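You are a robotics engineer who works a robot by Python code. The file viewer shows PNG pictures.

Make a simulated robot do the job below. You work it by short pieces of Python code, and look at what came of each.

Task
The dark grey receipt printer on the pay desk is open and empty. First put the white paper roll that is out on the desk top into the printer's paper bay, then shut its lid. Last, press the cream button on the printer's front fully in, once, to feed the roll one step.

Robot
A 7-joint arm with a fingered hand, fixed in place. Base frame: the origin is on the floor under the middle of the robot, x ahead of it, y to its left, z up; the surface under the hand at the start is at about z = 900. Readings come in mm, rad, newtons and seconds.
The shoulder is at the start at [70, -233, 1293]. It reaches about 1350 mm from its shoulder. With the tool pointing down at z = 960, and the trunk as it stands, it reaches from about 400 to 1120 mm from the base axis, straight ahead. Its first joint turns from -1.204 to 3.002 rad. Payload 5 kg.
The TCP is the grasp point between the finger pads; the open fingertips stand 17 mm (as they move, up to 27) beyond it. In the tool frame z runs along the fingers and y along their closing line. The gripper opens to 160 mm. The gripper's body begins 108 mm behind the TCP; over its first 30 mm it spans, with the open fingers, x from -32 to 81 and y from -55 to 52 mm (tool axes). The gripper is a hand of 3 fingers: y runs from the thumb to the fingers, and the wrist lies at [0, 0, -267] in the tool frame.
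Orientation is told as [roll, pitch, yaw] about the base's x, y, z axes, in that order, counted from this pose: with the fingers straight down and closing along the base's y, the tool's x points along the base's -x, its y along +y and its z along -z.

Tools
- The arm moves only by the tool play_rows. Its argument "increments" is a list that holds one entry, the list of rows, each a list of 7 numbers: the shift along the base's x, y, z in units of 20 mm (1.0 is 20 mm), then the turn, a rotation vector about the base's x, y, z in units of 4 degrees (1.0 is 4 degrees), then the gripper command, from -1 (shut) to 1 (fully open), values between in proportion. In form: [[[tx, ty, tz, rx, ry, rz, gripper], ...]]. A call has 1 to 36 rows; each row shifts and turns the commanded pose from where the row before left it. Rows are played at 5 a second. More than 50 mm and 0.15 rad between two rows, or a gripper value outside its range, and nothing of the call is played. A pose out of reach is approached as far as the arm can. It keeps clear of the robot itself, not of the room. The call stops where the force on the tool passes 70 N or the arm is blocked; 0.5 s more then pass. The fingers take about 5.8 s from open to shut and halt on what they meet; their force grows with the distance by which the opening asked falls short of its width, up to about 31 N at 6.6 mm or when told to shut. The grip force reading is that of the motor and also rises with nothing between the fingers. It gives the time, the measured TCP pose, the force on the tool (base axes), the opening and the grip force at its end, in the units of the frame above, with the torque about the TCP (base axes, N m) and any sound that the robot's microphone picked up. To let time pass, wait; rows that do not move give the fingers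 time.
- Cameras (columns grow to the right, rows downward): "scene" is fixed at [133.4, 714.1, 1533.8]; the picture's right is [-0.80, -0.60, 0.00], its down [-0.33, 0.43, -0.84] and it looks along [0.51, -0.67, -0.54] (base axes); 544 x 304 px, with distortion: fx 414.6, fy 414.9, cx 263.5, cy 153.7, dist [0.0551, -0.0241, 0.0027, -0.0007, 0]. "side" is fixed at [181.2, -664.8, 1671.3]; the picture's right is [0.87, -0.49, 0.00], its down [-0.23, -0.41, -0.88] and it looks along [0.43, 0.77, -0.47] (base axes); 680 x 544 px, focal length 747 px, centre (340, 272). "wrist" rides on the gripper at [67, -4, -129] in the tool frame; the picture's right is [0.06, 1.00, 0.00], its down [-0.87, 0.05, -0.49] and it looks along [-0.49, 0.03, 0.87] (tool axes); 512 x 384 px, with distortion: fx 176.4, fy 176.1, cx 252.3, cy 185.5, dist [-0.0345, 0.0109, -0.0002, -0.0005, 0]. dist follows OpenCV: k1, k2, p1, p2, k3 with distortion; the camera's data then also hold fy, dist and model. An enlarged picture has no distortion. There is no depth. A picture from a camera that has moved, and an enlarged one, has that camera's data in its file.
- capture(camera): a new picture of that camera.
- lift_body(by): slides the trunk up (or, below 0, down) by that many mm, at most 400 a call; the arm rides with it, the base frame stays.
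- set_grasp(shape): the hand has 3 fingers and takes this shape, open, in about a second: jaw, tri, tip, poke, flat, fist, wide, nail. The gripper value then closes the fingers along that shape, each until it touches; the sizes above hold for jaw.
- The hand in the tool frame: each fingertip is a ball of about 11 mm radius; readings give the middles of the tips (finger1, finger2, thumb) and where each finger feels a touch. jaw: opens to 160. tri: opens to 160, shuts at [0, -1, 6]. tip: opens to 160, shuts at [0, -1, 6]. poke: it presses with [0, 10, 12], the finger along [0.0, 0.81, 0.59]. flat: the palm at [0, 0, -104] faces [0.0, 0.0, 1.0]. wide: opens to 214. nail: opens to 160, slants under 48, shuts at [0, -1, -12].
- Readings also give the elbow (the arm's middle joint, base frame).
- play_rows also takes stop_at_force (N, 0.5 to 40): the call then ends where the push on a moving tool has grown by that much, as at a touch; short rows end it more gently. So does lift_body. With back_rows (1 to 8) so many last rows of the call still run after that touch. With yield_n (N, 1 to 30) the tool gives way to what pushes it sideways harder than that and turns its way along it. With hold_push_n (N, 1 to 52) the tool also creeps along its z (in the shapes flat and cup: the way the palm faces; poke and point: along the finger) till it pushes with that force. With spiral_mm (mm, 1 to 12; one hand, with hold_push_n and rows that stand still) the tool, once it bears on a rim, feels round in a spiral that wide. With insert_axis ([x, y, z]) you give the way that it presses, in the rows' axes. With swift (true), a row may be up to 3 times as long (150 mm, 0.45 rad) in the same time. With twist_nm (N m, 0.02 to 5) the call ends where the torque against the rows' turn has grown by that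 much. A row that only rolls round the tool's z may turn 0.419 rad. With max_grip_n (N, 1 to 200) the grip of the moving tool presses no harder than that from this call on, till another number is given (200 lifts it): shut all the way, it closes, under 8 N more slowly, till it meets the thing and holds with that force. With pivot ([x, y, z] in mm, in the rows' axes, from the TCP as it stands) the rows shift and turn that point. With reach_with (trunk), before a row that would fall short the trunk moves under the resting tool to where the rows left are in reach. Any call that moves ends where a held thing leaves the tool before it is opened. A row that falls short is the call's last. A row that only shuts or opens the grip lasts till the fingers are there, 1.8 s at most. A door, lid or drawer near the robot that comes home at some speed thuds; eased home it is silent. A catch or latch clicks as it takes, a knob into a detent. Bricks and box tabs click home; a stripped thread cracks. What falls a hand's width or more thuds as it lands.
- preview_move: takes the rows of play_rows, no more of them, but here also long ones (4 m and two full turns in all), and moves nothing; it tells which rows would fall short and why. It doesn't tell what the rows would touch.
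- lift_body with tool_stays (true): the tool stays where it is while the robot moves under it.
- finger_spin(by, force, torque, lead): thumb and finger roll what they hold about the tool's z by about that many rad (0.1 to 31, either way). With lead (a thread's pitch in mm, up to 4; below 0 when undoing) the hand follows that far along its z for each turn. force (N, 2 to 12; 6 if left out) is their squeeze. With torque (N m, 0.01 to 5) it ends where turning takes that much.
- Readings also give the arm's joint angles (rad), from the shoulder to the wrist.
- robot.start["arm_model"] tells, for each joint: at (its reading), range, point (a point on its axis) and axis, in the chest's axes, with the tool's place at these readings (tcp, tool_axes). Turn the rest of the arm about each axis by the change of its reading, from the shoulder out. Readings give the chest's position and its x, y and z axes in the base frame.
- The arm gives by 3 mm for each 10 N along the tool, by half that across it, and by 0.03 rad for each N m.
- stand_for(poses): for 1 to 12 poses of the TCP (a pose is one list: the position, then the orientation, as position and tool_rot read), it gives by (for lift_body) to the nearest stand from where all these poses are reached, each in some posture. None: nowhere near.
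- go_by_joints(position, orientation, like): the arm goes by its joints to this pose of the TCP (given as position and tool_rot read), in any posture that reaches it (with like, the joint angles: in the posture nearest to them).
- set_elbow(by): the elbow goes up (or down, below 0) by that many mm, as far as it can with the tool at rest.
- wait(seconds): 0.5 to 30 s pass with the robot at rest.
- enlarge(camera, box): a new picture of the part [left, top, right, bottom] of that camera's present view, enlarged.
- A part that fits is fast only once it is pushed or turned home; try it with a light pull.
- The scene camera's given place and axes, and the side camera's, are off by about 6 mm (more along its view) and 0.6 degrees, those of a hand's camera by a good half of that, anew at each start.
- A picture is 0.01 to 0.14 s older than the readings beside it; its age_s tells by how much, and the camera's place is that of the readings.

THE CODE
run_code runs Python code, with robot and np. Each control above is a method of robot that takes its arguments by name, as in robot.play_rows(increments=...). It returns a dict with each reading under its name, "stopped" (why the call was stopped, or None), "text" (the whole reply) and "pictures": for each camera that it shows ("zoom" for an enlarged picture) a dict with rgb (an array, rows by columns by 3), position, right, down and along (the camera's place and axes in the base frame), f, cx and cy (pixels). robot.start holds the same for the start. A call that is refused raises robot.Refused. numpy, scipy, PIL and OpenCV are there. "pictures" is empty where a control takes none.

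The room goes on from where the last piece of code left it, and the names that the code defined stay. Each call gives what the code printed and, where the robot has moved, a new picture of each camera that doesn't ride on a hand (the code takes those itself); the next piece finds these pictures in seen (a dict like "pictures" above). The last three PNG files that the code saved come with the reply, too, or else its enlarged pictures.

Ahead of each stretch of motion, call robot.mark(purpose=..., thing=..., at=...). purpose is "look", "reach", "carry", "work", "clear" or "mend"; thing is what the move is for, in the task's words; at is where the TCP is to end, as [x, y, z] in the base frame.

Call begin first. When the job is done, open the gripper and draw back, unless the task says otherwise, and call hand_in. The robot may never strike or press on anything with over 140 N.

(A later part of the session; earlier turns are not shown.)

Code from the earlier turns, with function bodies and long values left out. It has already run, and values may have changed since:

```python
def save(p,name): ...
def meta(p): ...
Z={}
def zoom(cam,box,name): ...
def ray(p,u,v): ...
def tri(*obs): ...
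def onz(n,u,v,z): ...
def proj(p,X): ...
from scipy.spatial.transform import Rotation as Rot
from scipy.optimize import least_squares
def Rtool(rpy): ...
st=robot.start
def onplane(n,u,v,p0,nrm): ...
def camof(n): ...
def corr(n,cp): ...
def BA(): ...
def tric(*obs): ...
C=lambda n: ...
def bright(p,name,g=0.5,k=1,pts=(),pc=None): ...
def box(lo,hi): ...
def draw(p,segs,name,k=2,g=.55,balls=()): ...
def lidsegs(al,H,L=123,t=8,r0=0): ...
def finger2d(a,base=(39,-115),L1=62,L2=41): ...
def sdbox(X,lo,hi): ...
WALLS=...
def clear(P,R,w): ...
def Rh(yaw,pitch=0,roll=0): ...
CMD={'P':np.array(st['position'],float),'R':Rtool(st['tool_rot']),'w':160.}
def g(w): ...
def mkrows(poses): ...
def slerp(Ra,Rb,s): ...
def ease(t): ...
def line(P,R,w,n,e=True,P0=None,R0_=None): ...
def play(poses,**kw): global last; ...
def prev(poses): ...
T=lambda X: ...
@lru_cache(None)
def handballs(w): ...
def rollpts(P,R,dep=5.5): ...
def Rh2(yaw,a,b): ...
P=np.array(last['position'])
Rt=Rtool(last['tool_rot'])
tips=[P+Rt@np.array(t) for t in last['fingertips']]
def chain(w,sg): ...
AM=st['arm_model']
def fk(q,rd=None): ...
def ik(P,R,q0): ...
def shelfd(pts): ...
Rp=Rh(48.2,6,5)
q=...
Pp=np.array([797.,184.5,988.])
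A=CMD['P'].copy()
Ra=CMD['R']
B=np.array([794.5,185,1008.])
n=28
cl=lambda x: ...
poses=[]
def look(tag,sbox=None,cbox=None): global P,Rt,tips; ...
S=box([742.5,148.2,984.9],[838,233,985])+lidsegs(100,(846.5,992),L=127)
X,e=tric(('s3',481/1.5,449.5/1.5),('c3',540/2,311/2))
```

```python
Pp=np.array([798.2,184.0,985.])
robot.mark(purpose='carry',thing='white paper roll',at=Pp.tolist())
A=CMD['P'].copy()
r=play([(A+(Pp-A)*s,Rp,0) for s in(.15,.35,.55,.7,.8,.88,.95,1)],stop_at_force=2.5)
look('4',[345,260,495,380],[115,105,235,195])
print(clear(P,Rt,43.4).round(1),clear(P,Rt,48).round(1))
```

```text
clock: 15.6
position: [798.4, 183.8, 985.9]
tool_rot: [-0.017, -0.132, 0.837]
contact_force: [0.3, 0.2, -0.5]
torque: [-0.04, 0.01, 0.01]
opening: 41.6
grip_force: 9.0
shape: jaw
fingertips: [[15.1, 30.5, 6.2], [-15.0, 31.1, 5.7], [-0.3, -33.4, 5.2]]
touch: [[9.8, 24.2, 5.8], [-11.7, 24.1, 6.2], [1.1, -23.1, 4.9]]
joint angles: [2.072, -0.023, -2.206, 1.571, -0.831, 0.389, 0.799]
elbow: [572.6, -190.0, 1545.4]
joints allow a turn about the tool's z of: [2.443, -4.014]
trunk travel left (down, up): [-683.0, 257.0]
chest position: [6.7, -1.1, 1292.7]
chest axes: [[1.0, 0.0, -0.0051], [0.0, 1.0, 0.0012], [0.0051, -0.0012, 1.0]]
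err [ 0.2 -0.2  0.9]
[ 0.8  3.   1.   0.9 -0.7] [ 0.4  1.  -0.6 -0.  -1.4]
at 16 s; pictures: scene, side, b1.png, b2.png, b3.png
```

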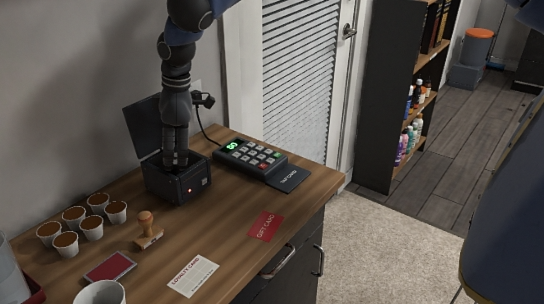

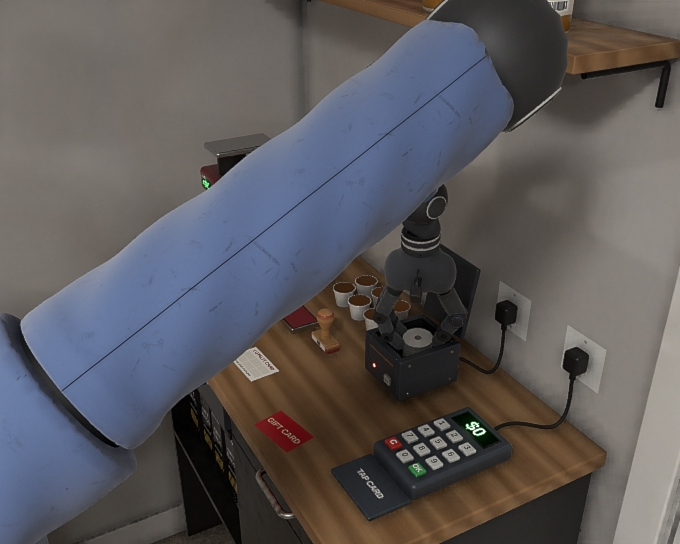

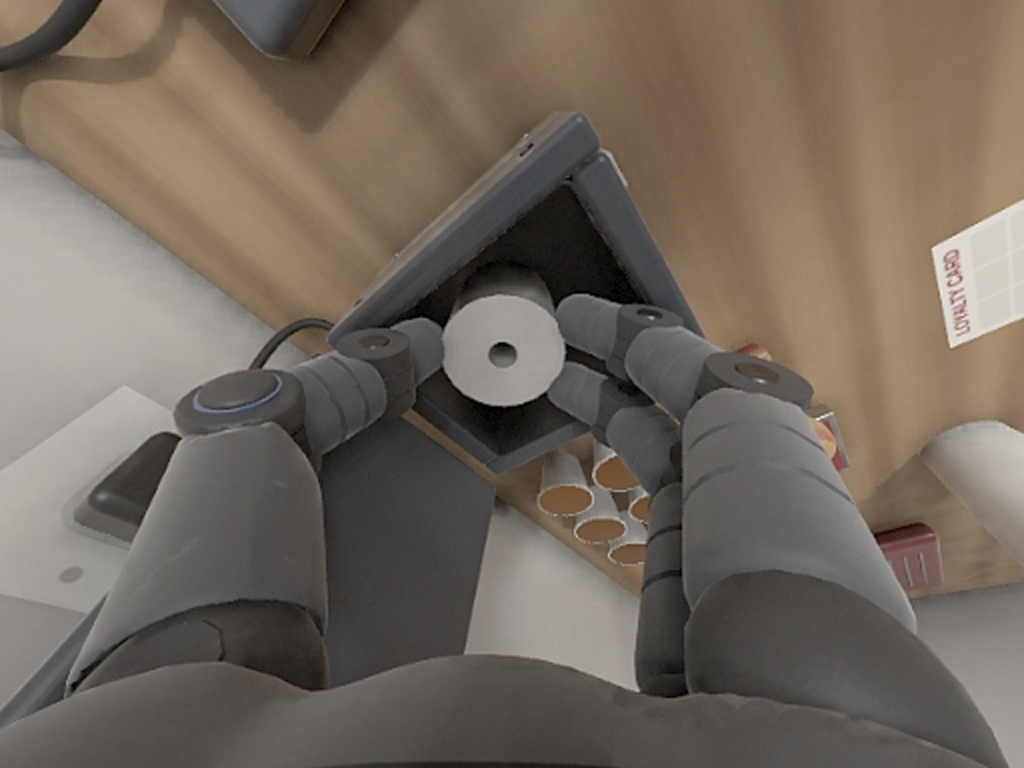

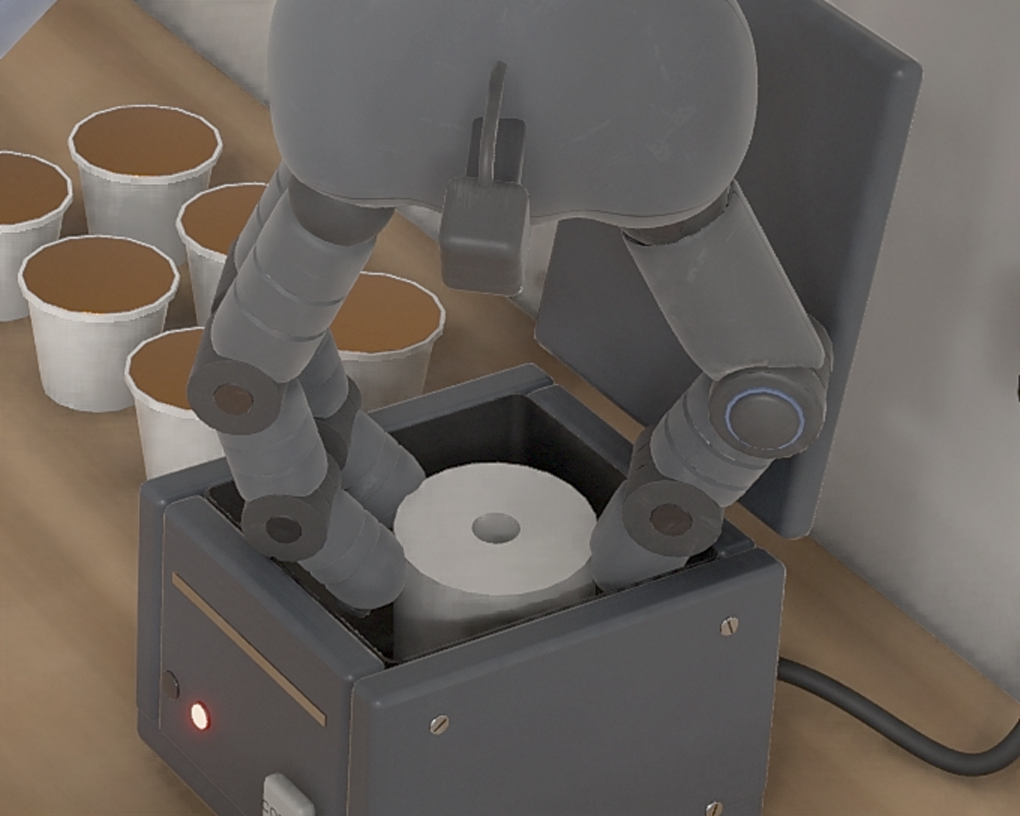

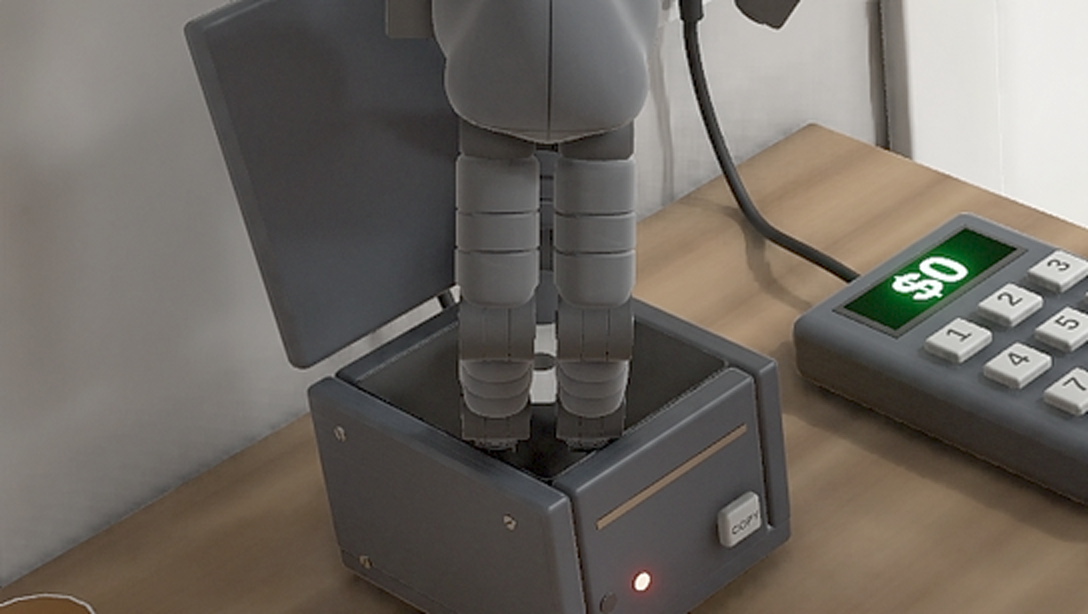

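```python
robot.mark(purpose='clear',thing='white paper roll',at=Pp.tolist())
r=play([(Pp,Rp,48.5)]*3)
look('5',[345,260,495,380],[115,105,235,195])
```

```text
clock: 16.9
position: [797.4, 184.5, 986.0]
tool_rot: [-0.017, -0.132, 0.837]
contact_force: [0.3, 1.6, 0.5]
mean force: [0.01, 0.51, -0.17]
torque: [-0.02, -0.02, 0.07]
opening: 47.4
grip_force: 0.0
shape: jaw
fingertips: [[14.0, 35.0, 5.9], [-15.0, 34.0, 6.3], [0.0, -36.2, 4.6]]
touch: [-, [-21.3, 48.8, 3.4], [7.9, -46.3, 0.1]]
joint angles: [2.072, -0.023, -2.206, 1.569, -0.831, 0.391, 0.799]
elbow: [572.6, -190.0, 1545.4]
joints allow a turn about the tool's z of: [2.443, -4.014]
trunk travel left (down, up): [-683.0, 257.0]
chest position: [6.5, -0.9, 1292.7]
chest axes: [[1.0, 0.0, -0.005], [0.0, 1.0, 0.001], [0.005, -0.001, 1.0]]
err [-0.8  0.5  1. ]
at 17 s; pictures: scene, side, b1.png, b2.png, b3.png
```

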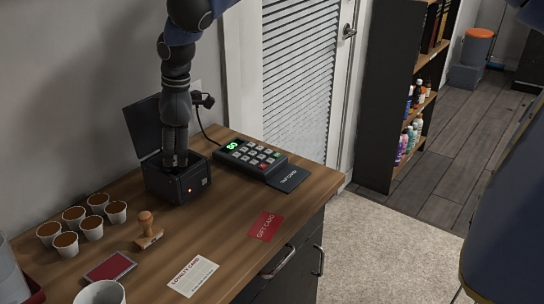

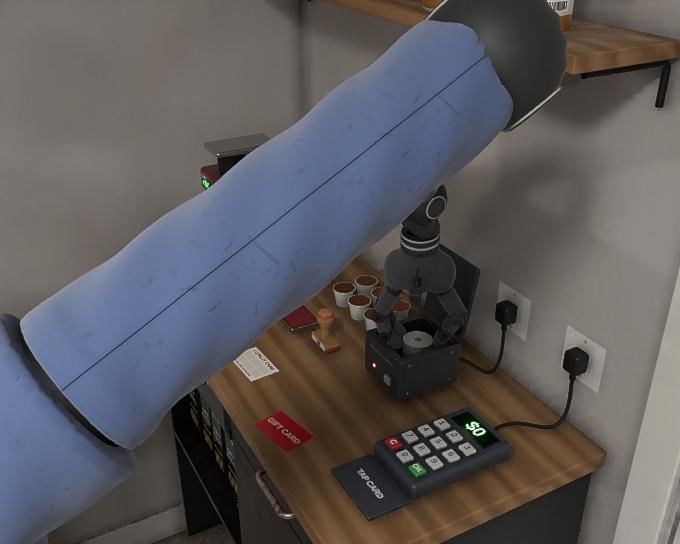

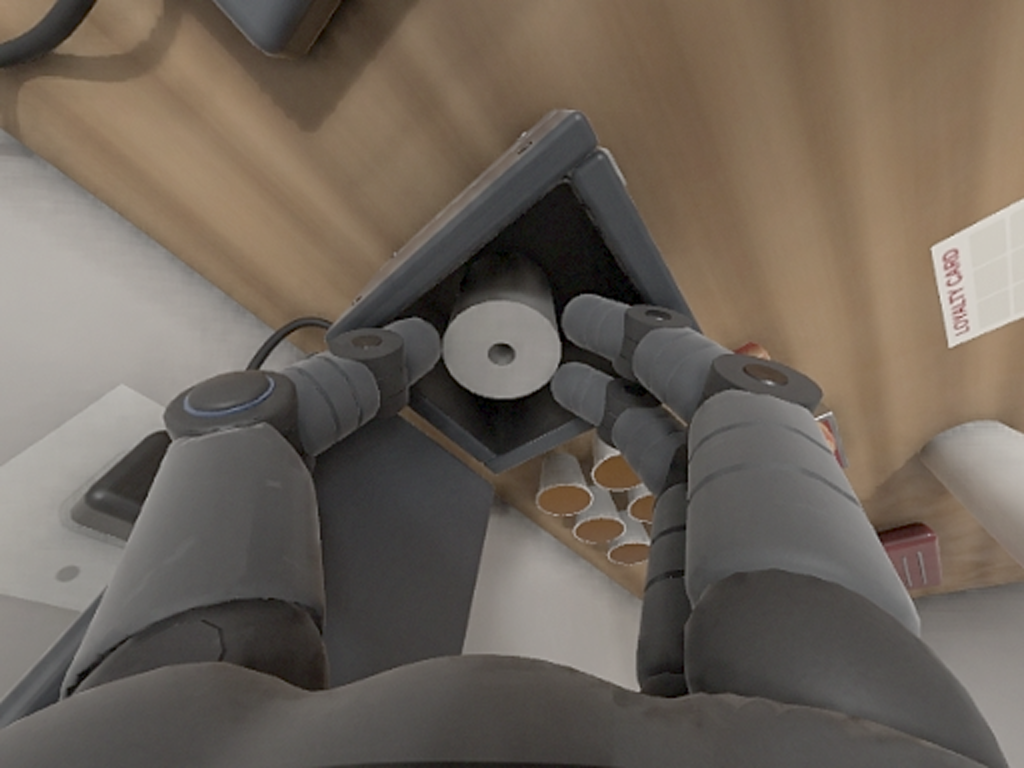

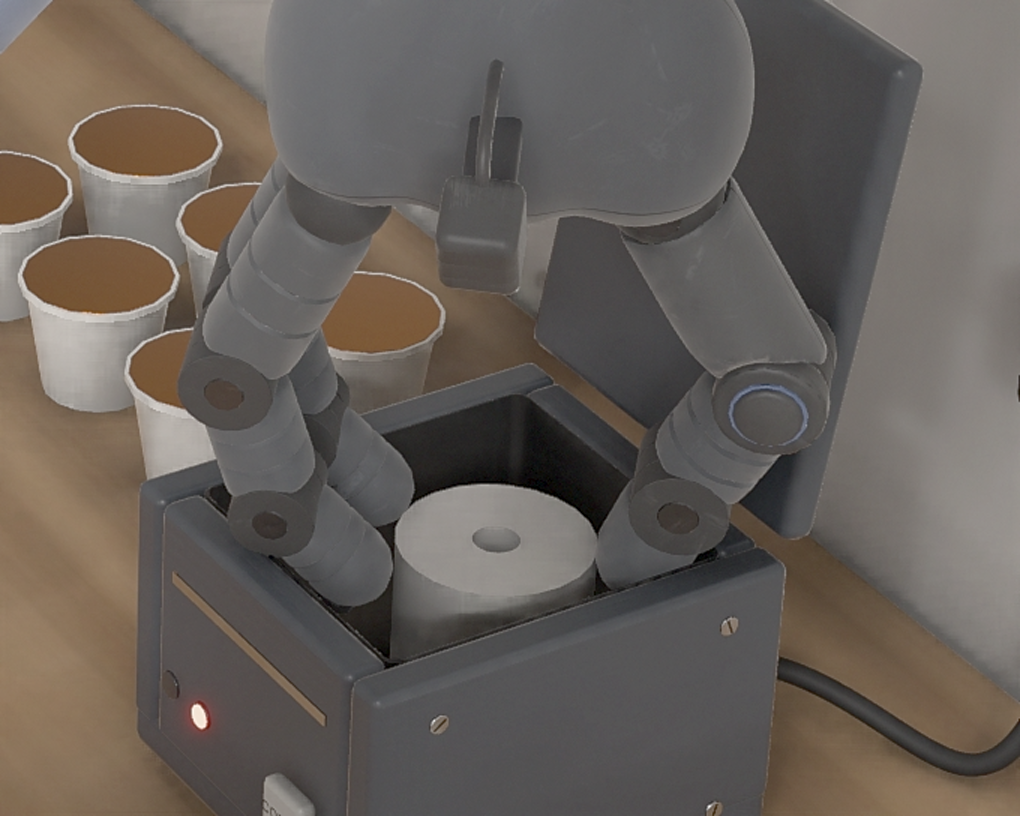

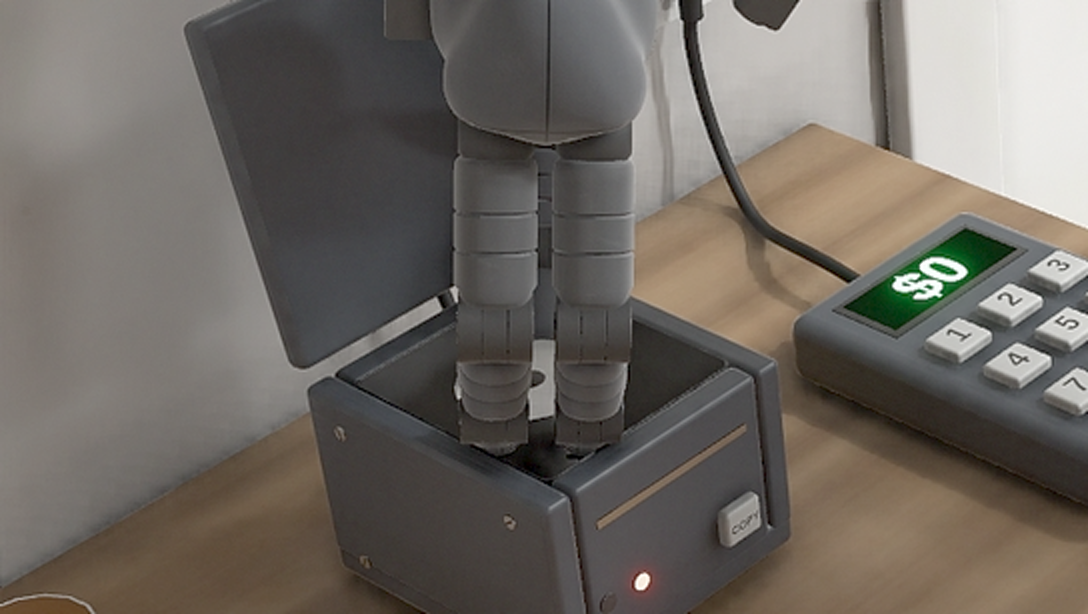

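```python
print('roll top',tric(('s5',496/1.5,539.5/1.5),('w5',501/2,353.5/2)))
H=np.array([851.5,190.5,991.5]);L=127
U=lambda a:np.array([-np.cos(np.radians(a)),0,np.sin(np.radians(a))]);N=lambda a:np.array([np.sin(np.radians(a)),0,np.cos(np.radians(a))])
def thumb(w): return np.array([0,-(w/2+12.2),5.])
def lidpose(al,pitch,w,rt,h):
    R=Rh(90,pitch);return (H+rt*U(al)+h*N(al)-R@thumb(w),R,w)
E=lidpose(100,25,32,L-15,22)
A=CMD['P'].copy();Ra=CMD['R']
tt=[0,.17,.45,.66,.8,1];W=np.array([A,A+[-4,0,28],[792,187,1095],[828,190,1134],[864,190.5,1129],E[0]])
from scipy.interpolate import CubicSpline
sp=CubicSpline(tt,W,bc_type='clamped');n=22
poses=[(sp(i/n),slerp(Ra,E[1],ease(cl((i/n-.12)/.6))),48.5 if i<4 else 32) for i in range(1,n+1)]
for i,(p,R_,w) in enumerate(poses): print(p.round(0),clear(p,R_,max(32,48-max(0,i-4)*5)).round(1))
prev(poses);print(np.abs(np.array(mkrows(poses))).max(0))
```

```text
roll top (array([801.7, 189.9, 976.8]), [0.7, 0.7])
[798. 184. 988.] [ 0.9  1.9  0.1  0.6 -0.4]
[797. 184. 994.] [4.6 4.3 2.4 4.1 1.8]
[ 795.  184. 1004.] [ 9.9 11.1  8.7  9.9  4.9]
[ 794.  184. 1016.] [16.7 21.6 19.6 19.4  8.5]
[ 792.  184. 1029.] [26.4 34.3 32.8 30.6 12.4]
[ 790.  185. 1043.] [38.4 49.1 48.  43.2 17.2]
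[ 789.  185. 1057.] [51.1 64.2 61.3 56.1 21.8]
[ 789.  186. 1070.] [64.3 79.  71.  68.9 27.8]
[ 790.  186. 1084.] [76.9 92.7 81.4 80.8 34.8]
[ 792.  187. 1096.] [ 89.  105.5  91.7  91.9  36.5]
[ 797.  188. 1108.] [100.7 114.9 101.3 101.9  34. ]
[ 803.  189. 1118.] [111.8 120.2 110.  110.6  29.5]
[ 811.  189. 1126.] [122.  123.8 117.3 117.8  24.3]
[ 822.  190. 1132.] [129.7 125.5 122.7 123.1  19.7]
[ 834.  190. 1135.] [136.  125.7 126.  126.2  16.3]
[ 847.  190. 1136.] [141.  124.4 126.5 126.6  15.5]
[ 859.  190. 1133.] [142.9 120.8 123.5 123.6  14.5]
[ 866.  191. 1126.] [139.9 113.4 116.3 116.3  11.3]
[ 869.  191. 1115.] [132.  102.6 105.8 105.8   6.5]
[ 868.  191. 1103.] [122.1  91.2  94.7  94.8   4.3]
[ 866.  191. 1094.] [113.8  82.1  86.   86.1   2.3]
[ 865.  190. 1091.] [110.2  78.5  82.5  82.6   1.2]
every row is in reach
fingertips at the last pose, as now bent (base frame): [[836.0, 176.0, 1071.0], [837.0, 206.0, 1071.0], [900.0, 191.0, 1102.0]]
[0.66216852 0.03735881 0.6919677  0.45204475 0.56420087 1.123857
 0.6       ]
at 17 s; pictures: scene, side
```

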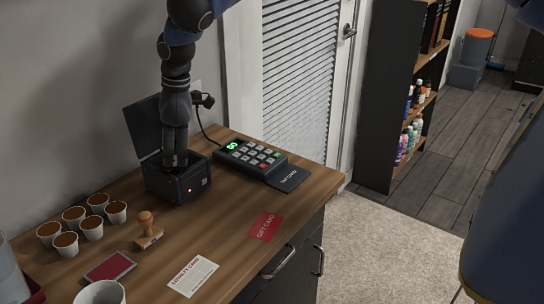

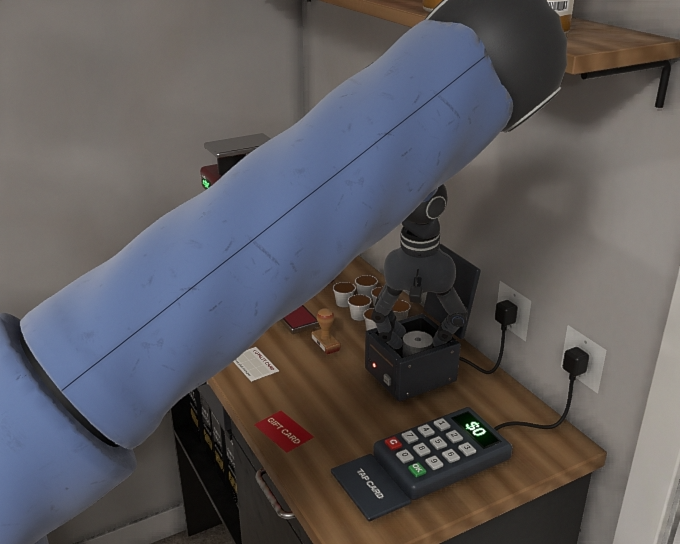

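```python
E=lidpose(100,25,36,L-12,23.5)
W=np.array([A,A+[-4,0,28],[794,187,1095],[828,190,1132],[863,190.5,1128],E[0]]);sp=CubicSpline(tt,W,bc_type='clamped')
poses=[(sp(i/n),slerp(Ra,E[1],ease(cl((i/n-.12)/.6))),48.5 if i<4 else 36) for i in range(1,n+1)]
cs=[clear(p,R_,36).min() for p,R_,w in poses[6:]];print(np.round(cs,1));assert min(cs)>2
robot.mark(purpose='reach',thing="printer's lid",at=E[0].tolist())
r=play(poses)
look('6',[350,190,570,400],[95,55,255,205])
```

```text
[21.  26.2 31.8 32.5 30.1 25.9 21.1 17.1 14.5 14.6 14.3 12.1  8.2  6.1
  4.3  3.3]
clock: 21.7
position: [864.9, 190.7, 1092.6]
tool_rot: [-0.436, -0.006, 1.566]
contact_force: [-0.8, -0.1, 0.0]
torque: [-0.01, 0.01, 0.01]
opening: 35.6
grip_force: 0.0
shape: jaw
fingertips: [[15.2, 27.4, 6.7], [-14.9, 29.3, 5.9], [-0.7, -30.0, 5.3]]
joint angles: [2.203, -0.08, -2.192, 1.56, -0.934, 0.195, 0.08]
elbow: [531.7, -157.2, 1604.0]
joints allow a turn about the tool's z of: [3.142, -1.92]
trunk travel left (down, up): [-683.0, 257.0]
chest position: [6.4, -0.6, 1292.7]
chest axes: [[1.0, 0.0, -0.0048], [0.0, 1.0, 0.0008], [0.0048, -0.0008, 1.0]]
err [-0.2  0.2  0.2]
at 22 s; pictures: scene, side, b1.png, b2.png, b3.png
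```

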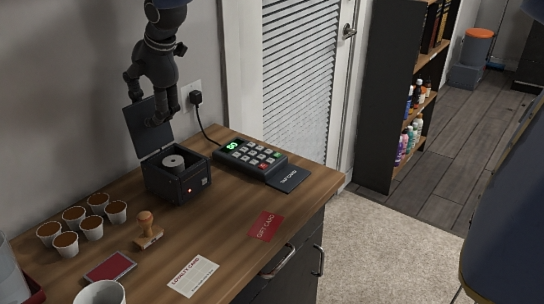

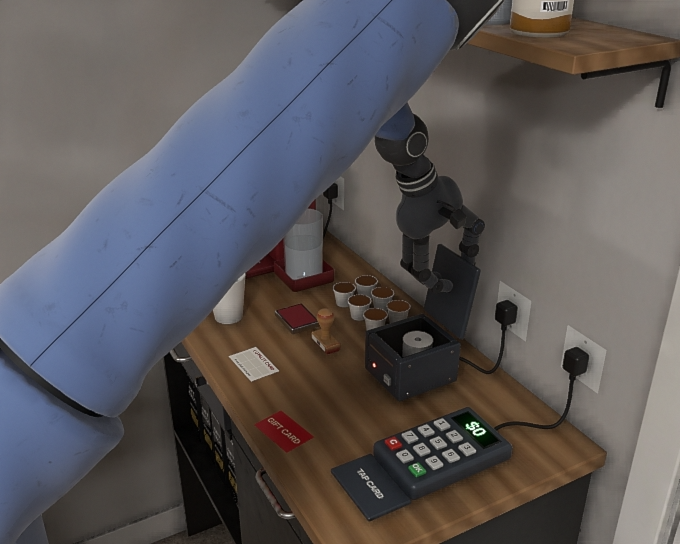

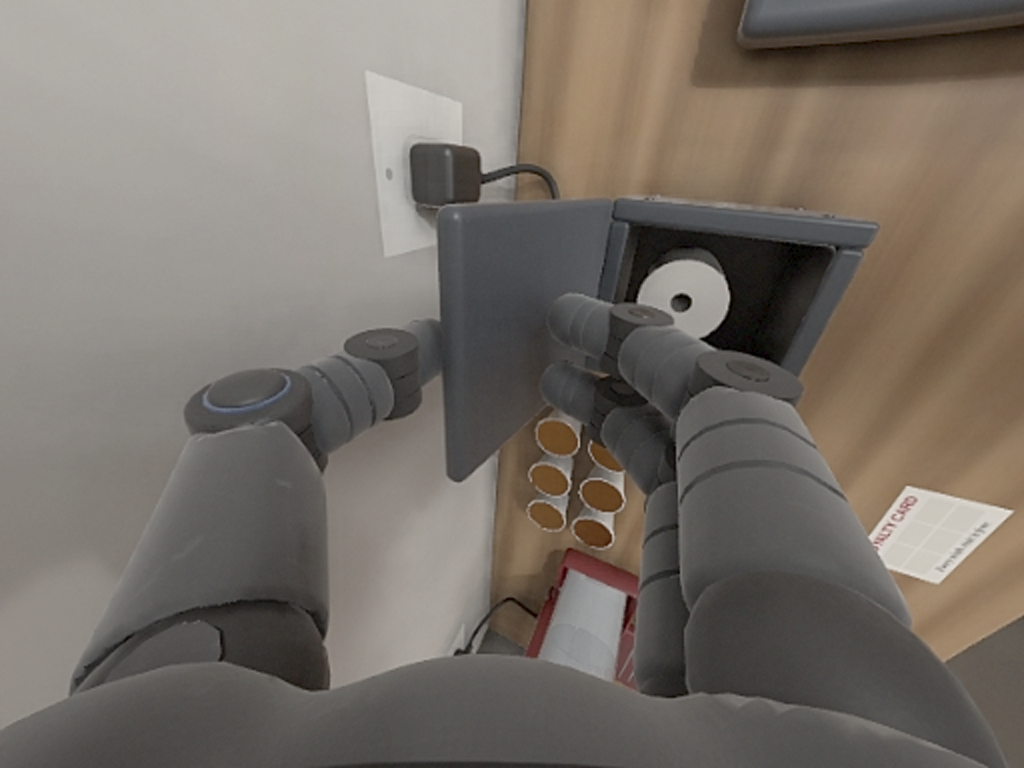

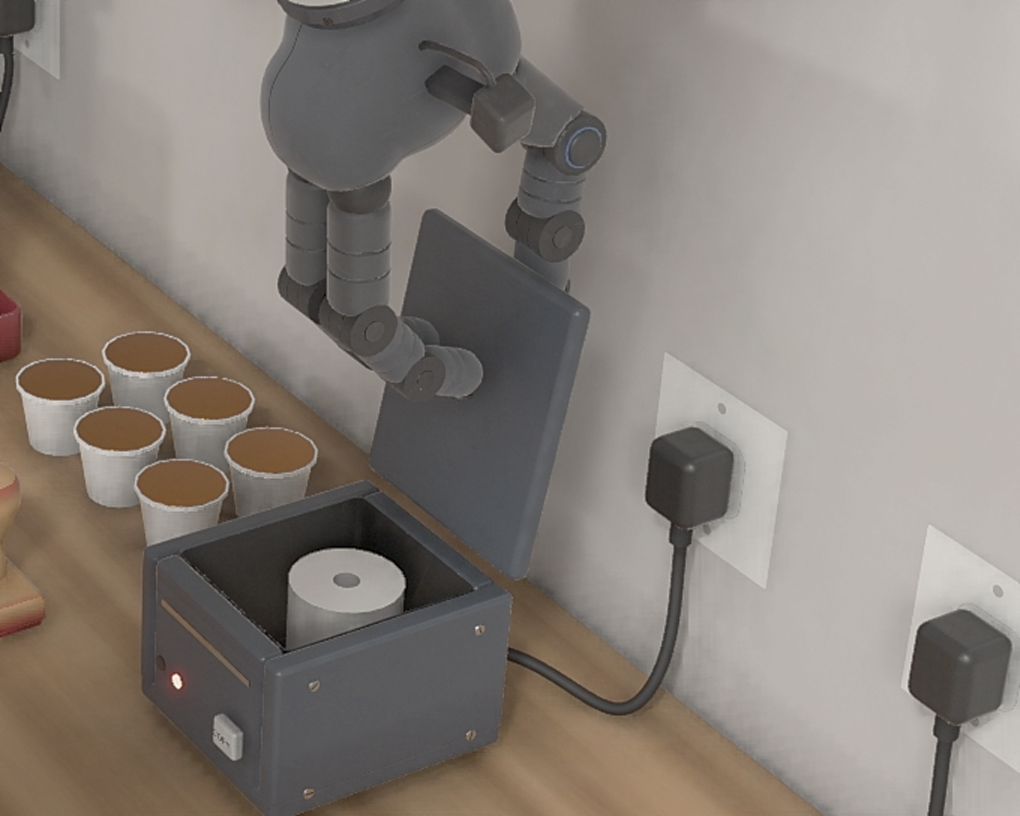

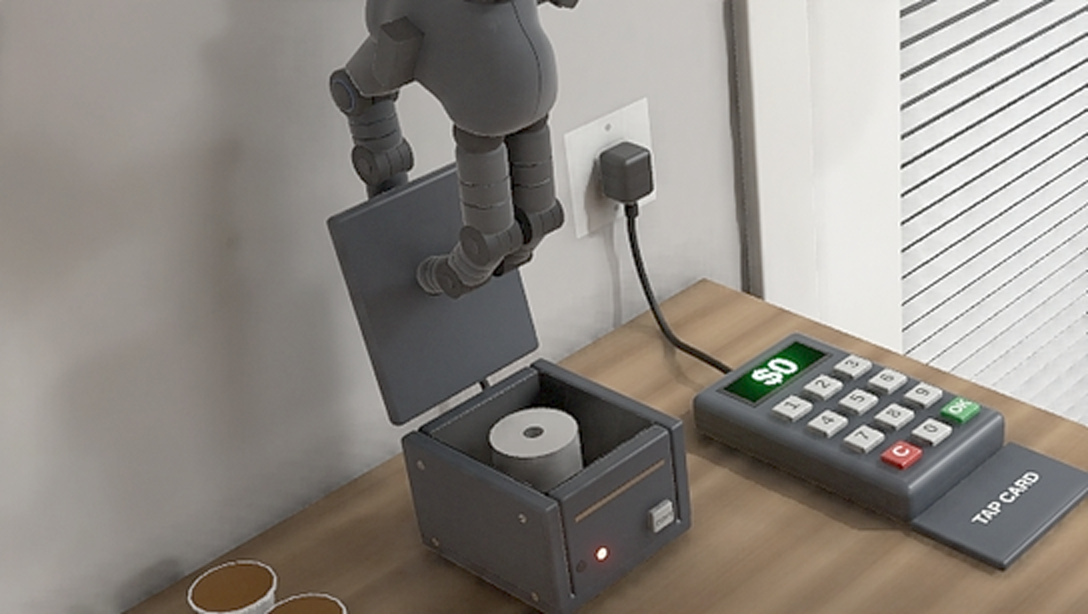

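```python
n=14;poses=[]
for i in range(1,n+1):
    t=i/n;k=min(1,i/3);al=100-55*(.5*t+.5*ease(t))
    poses.append(lidpose(al,25+.2*(100-al),36-13*k,L-12-4*t,23.5-7*k))
robot.mark(purpose='work',thing="printer's lid",at=poses[-1][0].tolist())
r=play(poses,stop_at_force=15)
look('7',[335,240,515,400],[115,100,255,205])
draw(C('s7'),lidsegs(45,(H-4*N(45))[[0,2]],L=127),'b2.png',1.5,.6)
```

```text
clock: 26.6
position: [761.9, 189.9, 1072.7]
tool_rot: [-0.628, -0.002, 1.566]
contact_force: [1.0, -0.8, 0.0]
torque: [-0.02, -0.02, 0.02]
opening: 23.4
grip_force: 0.1
shape: jaw
fingertips: [[15.8, 20.9, 5.7], [-14.8, 22.1, 6.0], [-0.3, -24.0, 4.9]]
touch: [-, -, [0.5, -12.8, 6.2]]
joint angles: [2.267, -0.115, -2.154, 1.883, -0.99, -0.11, 0.379]
elbow: [509.9, -135.7, 1632.1]
joints allow a turn about the tool's z of: [2.793, -1.745]
trunk travel left (down, up): [-683.0, 257.0]
chest position: [5.5, -1.3, 1293.7]
chest axes: [[1.0, 0.0, -0.0044], [0.0, 1.0, 0.0008], [0.0044, -0.0008, 1.0]]
err [-0.7 -0.6  0.9]
at 27 s; pictures: scene, side, b1.png, b3.png, b2.png
```

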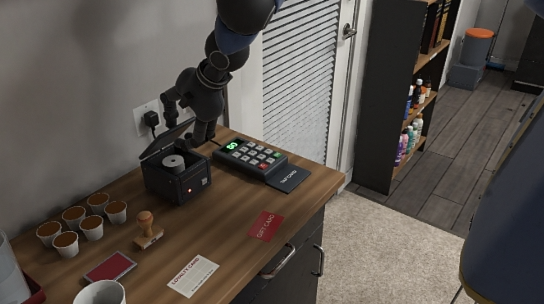

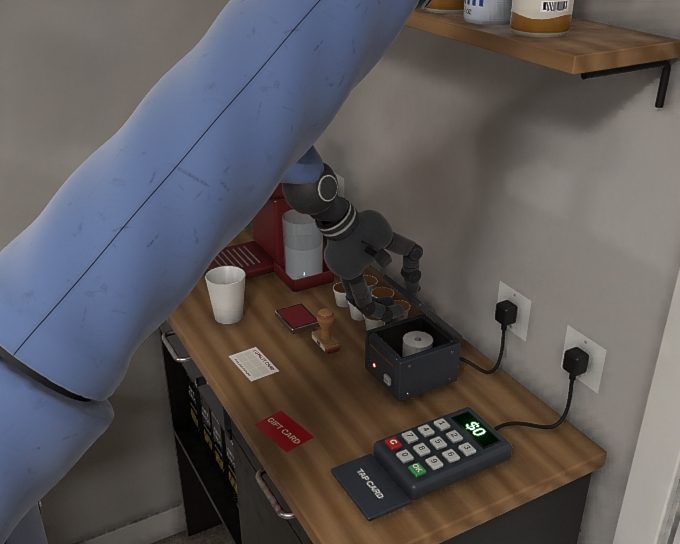

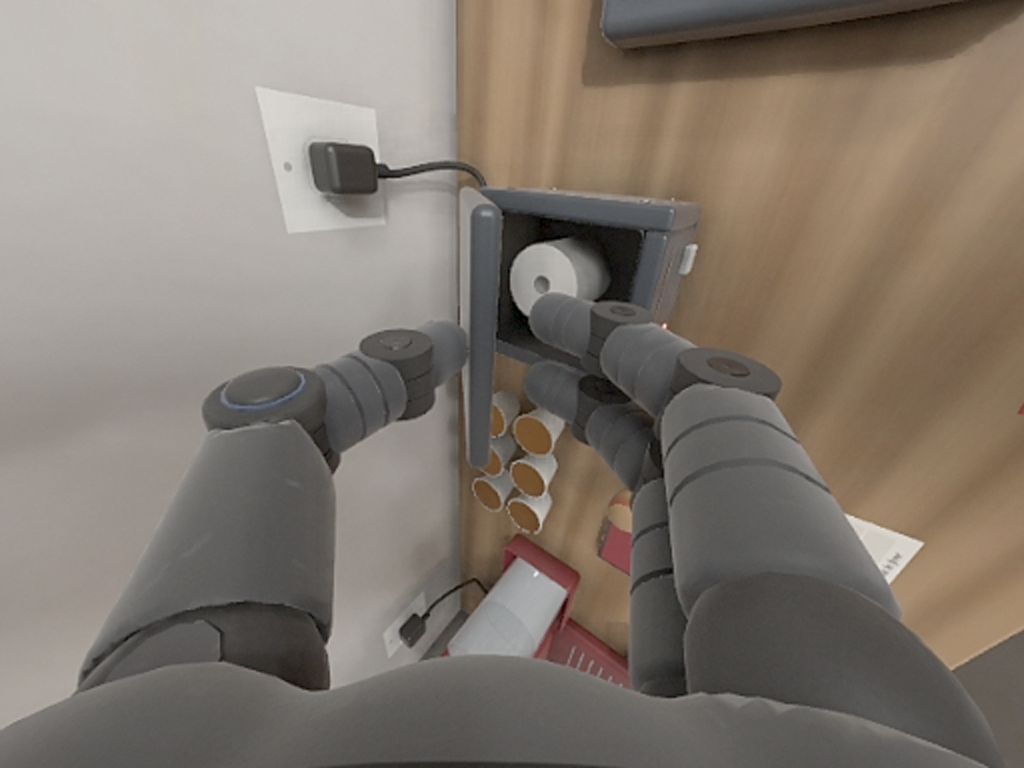

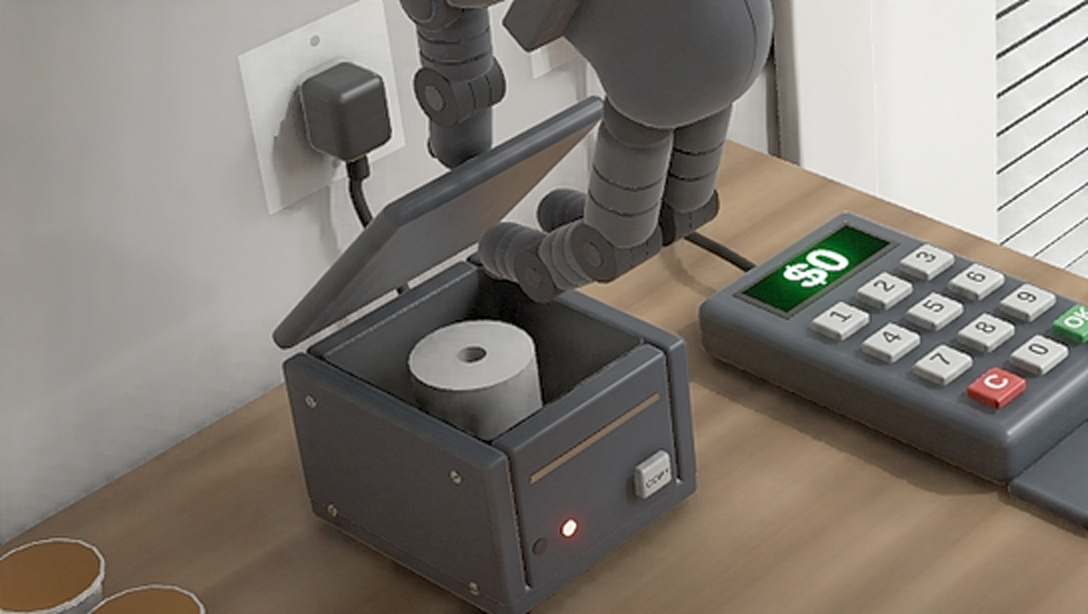

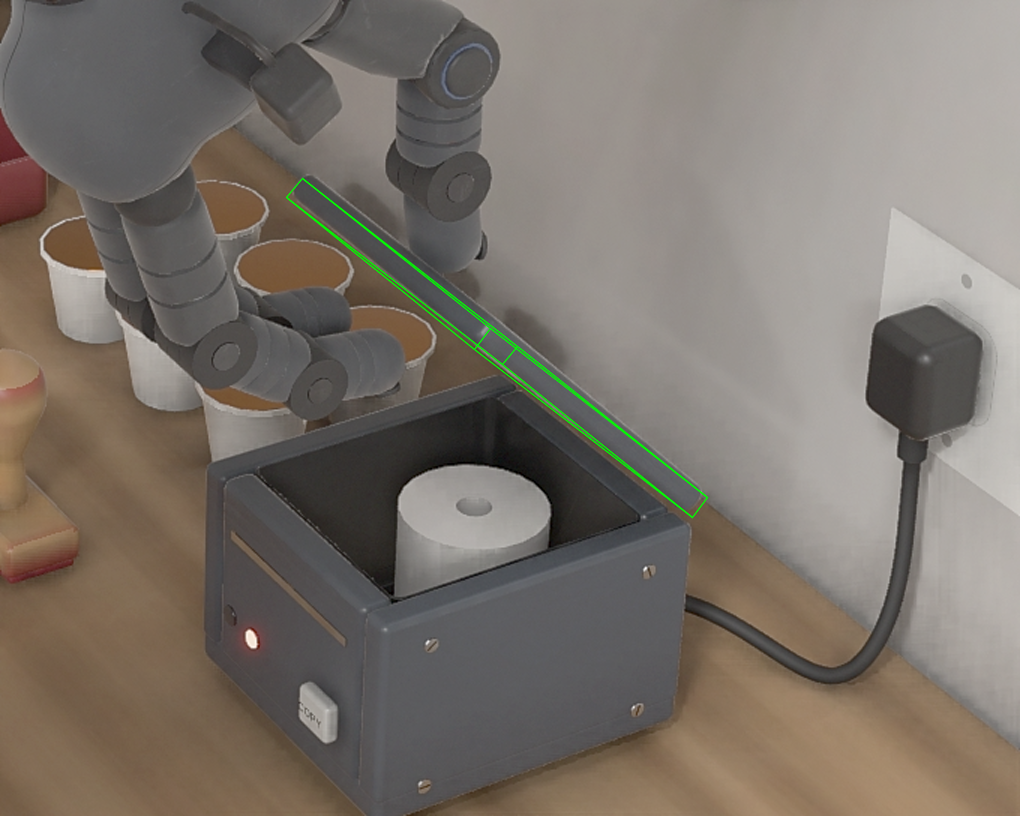

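```python
als=[42.5,39.5,36,32.5,29,25.5,22,18.5,15,12,9.5,7,5,3.5,2,1,0,-1,-2,-3,-3.8]
poses=[lidpose(al,min(45,25+.2*(100-al)),28,L-16+2*min(1,(45-al)/25),16.5) for al in als]
robot.mark(purpose='work',thing="printer's lid",at=poses[-4][0].tolist())
r=play(poses,stop_at_force=6)
look('8',[335,270,485,410],[115,115,255,215])
print(np.round(tips,1))
```

```text
clock: 32.0
position: [716.4, 192.2, 991.8]
tool_rot: [-0.783, 0.0, 1.571]
contact_force: [0.2, -0.1, 2.8]
torque: [0.0, -0.07, -0.02]
opening: 28.6
grip_force: 0.1
shape: jaw
fingertips: [[15.5, 24.2, 5.8], [-15.1, 25.6, 5.1], [0.4, -25.6, 4.3]]
touch: [-, -, [1.3, -18.3, 12.8]]
joint angles: [2.11, -0.197, -2.136, 1.99, -1.189, -0.429, 0.604]
elbow: [548.1, -91.8, 1554.1]
joints allow a turn about the tool's z of: [2.443, -1.571]
trunk travel left (down, up): [-684.0, 256.0]
chest position: [5.2, -1.2, 1293.6]
chest axes: [[1.0, 0.0, -0.0041], [0.0, 1.0, 0.0007], [0.0041, -0.0007, 1.0]]
heard: thud
stopped in row 21: the force on the tool changed by as much as was asked; the commanded pose now lies on the row's line, as far along as the tool got
err [0.8 1.7 6.3]
[[ 703.3  176.7  970.6]
 [ 701.8  207.3  970.1]
 [ 737.6  191.8 1006.8]]
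at 32 s; pictures: scene, side, b1.png, b2.png, b3.png
```

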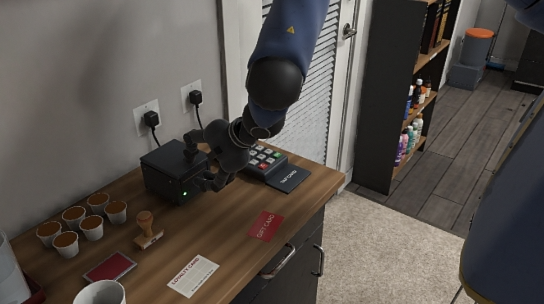

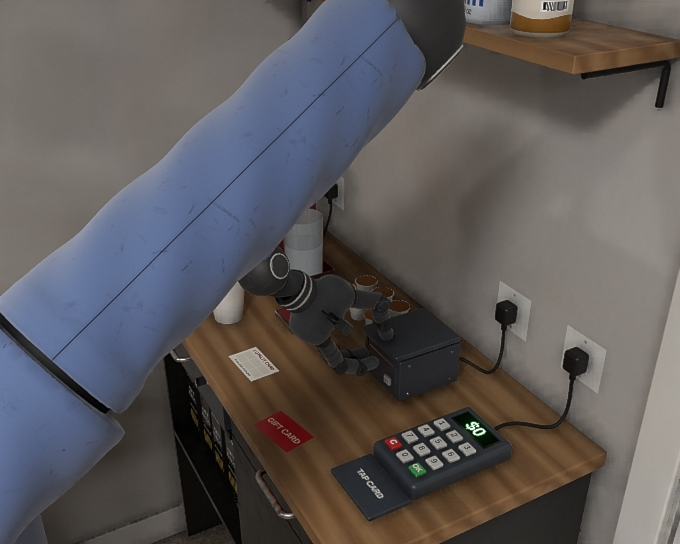

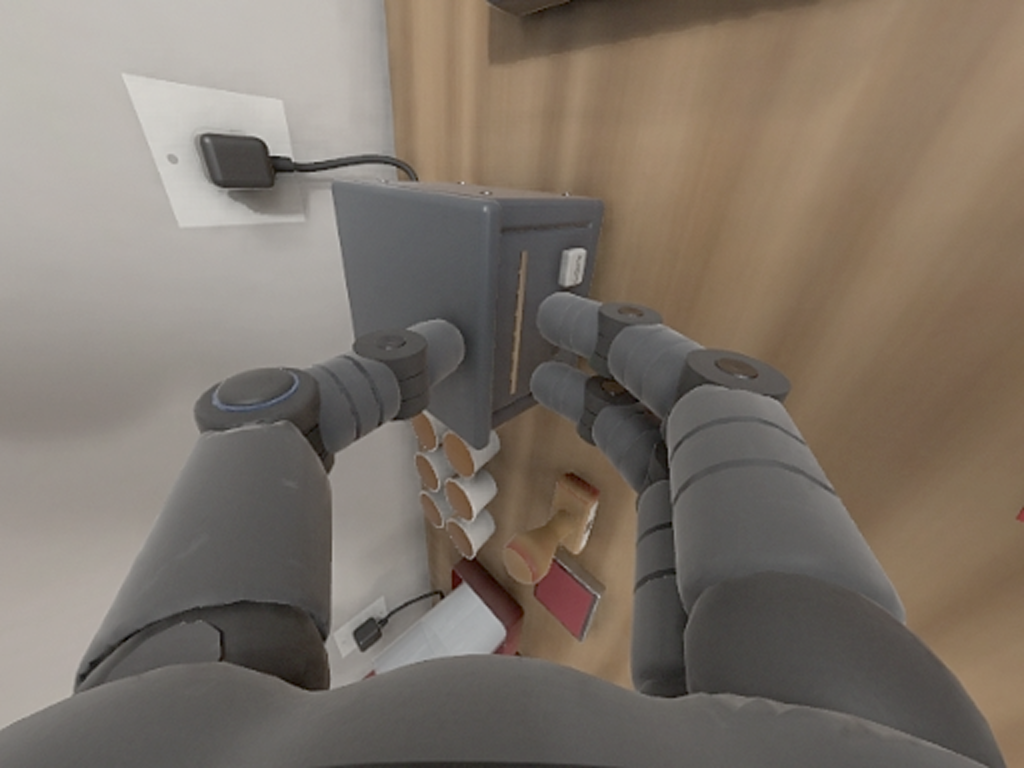

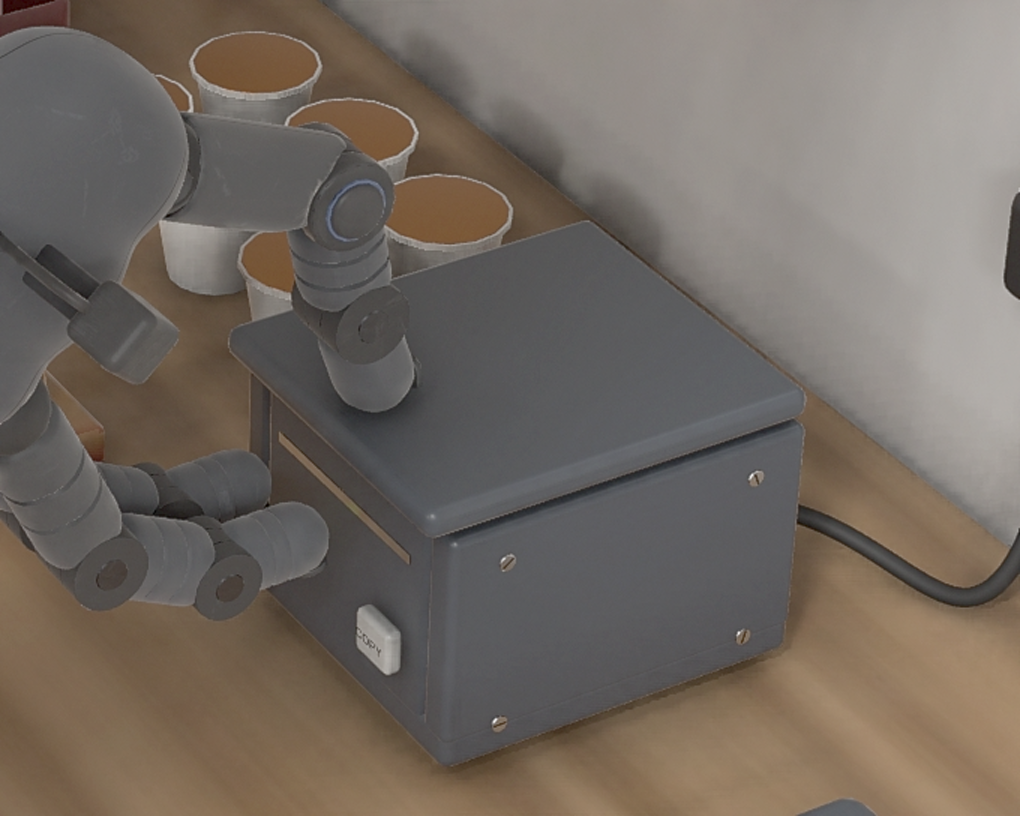

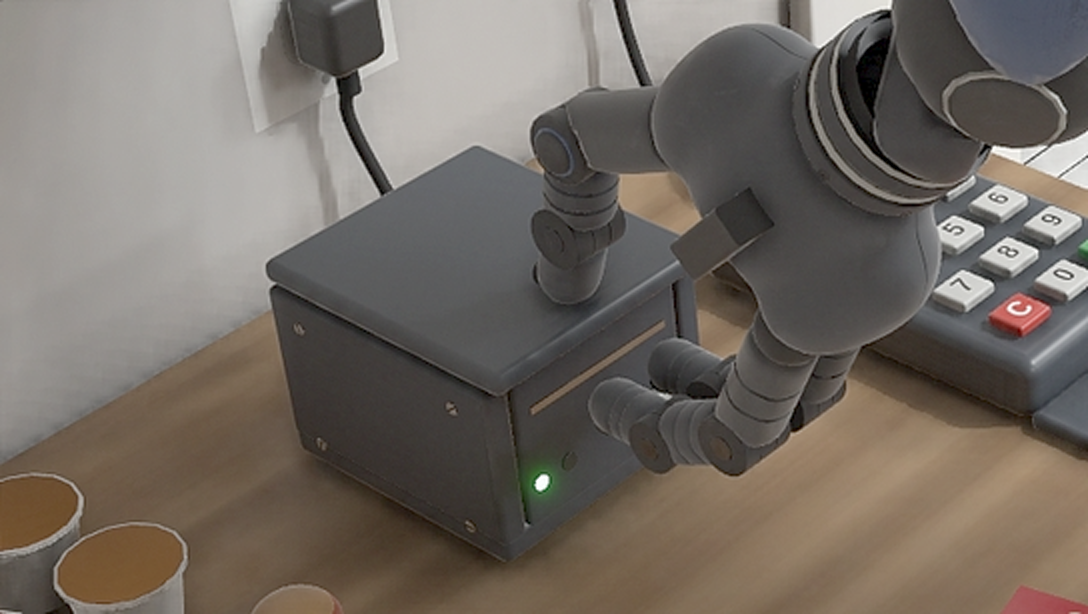

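```python
Z['w8z']=robot.enlarge(camera='wrist',box=[245,100,330,164])['pictures']['zoom']
Z['s8z']=robot.enlarge(camera='side',box=[350,340,440,412])['pictures']['zoom']
Bt=np.array([724.2,164.9,936.6])
S=box(Bt+[0,-9,-8],Bt+[5,9,8])
draw(C('w8z'),S,'b1.png',2,.7,[(Bt,1)]);draw(C('s8z'),S+lidsegs(0,(851.5,987.5),L=128),'b2.png',1.5,.7,[(Bt,1)])
Rb=Rh(108,45);wb=96;f1=np.array([15.2,wb/2+10.6,6.2])
Pb=Bt-[10.6+11,0,0]-Rb@f1;print(Pb,'thumb',Pb+Rb@thumb(wb),'f2',Pb+Rb@(f1*[-1,1,1]),CMD['P'])
A=CMD['P'].copy();Ra=CMD['R'];n=15;poses=[]
for i in range(1,n+1):
    t=i/n;s=ease(t);p=A+(Pb-A)*s+np.array([0,0,7*np.sin(np.pi*t**.6)]);R_=slerp(Ra,Rb,s);poses.append((p,R_,wb))
    w=min(wb,28+max(0,i-1.5)*5.5);print(p.round(0),(p+R_@thumb(w)).round(0),(p+R_@[15.2,w/2+10.6,6]).round(0))
prev(poses)
```

```text
[734.30302897 197.46445492 977.07115306] thumb [ 778.3229733   216.06727798 1014.02002957] f2 [695.95735643 193.8121181  929.95735643] [716.4 192.2 991.8]
[717. 192. 996.] [ 739.  192. 1011.] [703. 177. 974.]
[717. 192. 997.] [ 740.  193. 1013.] [703. 177. 974.]
[718. 193. 997.] [ 743.  194. 1015.] [703. 177. 973.]
[720. 193. 996.] [ 746.  195. 1016.] [702. 176. 970.]
[721. 194. 995.] [ 750.  196. 1017.] [702. 176. 968.]
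[723. 194. 993.] [ 753.  198. 1017.] [702. 175. 964.]
[724. 195. 992.] [ 757.  200. 1017.] [702. 174. 961.]
[726. 195. 990.] [ 761.  203. 1017.] [703. 173. 958.]
[728. 196. 987.] [ 764.  205. 1016.] [703. 172. 954.]
[730. 196. 985.] [ 767.  208. 1016.] [703. 170. 951.]
[731. 197. 983.] [ 770.  210. 1015.] [703. 169. 947.]
[732. 197. 981.] [ 773.  212. 1015.] [703. 167. 944.]
[733. 197. 980.] [ 776.  214. 1015.] [703. 166. 941.]
[734. 197. 978.] [ 778.  216. 1015.] [702. 165. 938.]
[734. 197. 977.] [ 778.  216. 1014.] [702. 165. 937.]
every row is in reach
fingertips at the last pose, as now bent (base frame): [[725.0, 175.0, 960.0], [718.0, 203.0, 952.0], [755.0, 204.0, 991.0]]
at 32 s; pictures: scene, side, b1.png, b2.png
```

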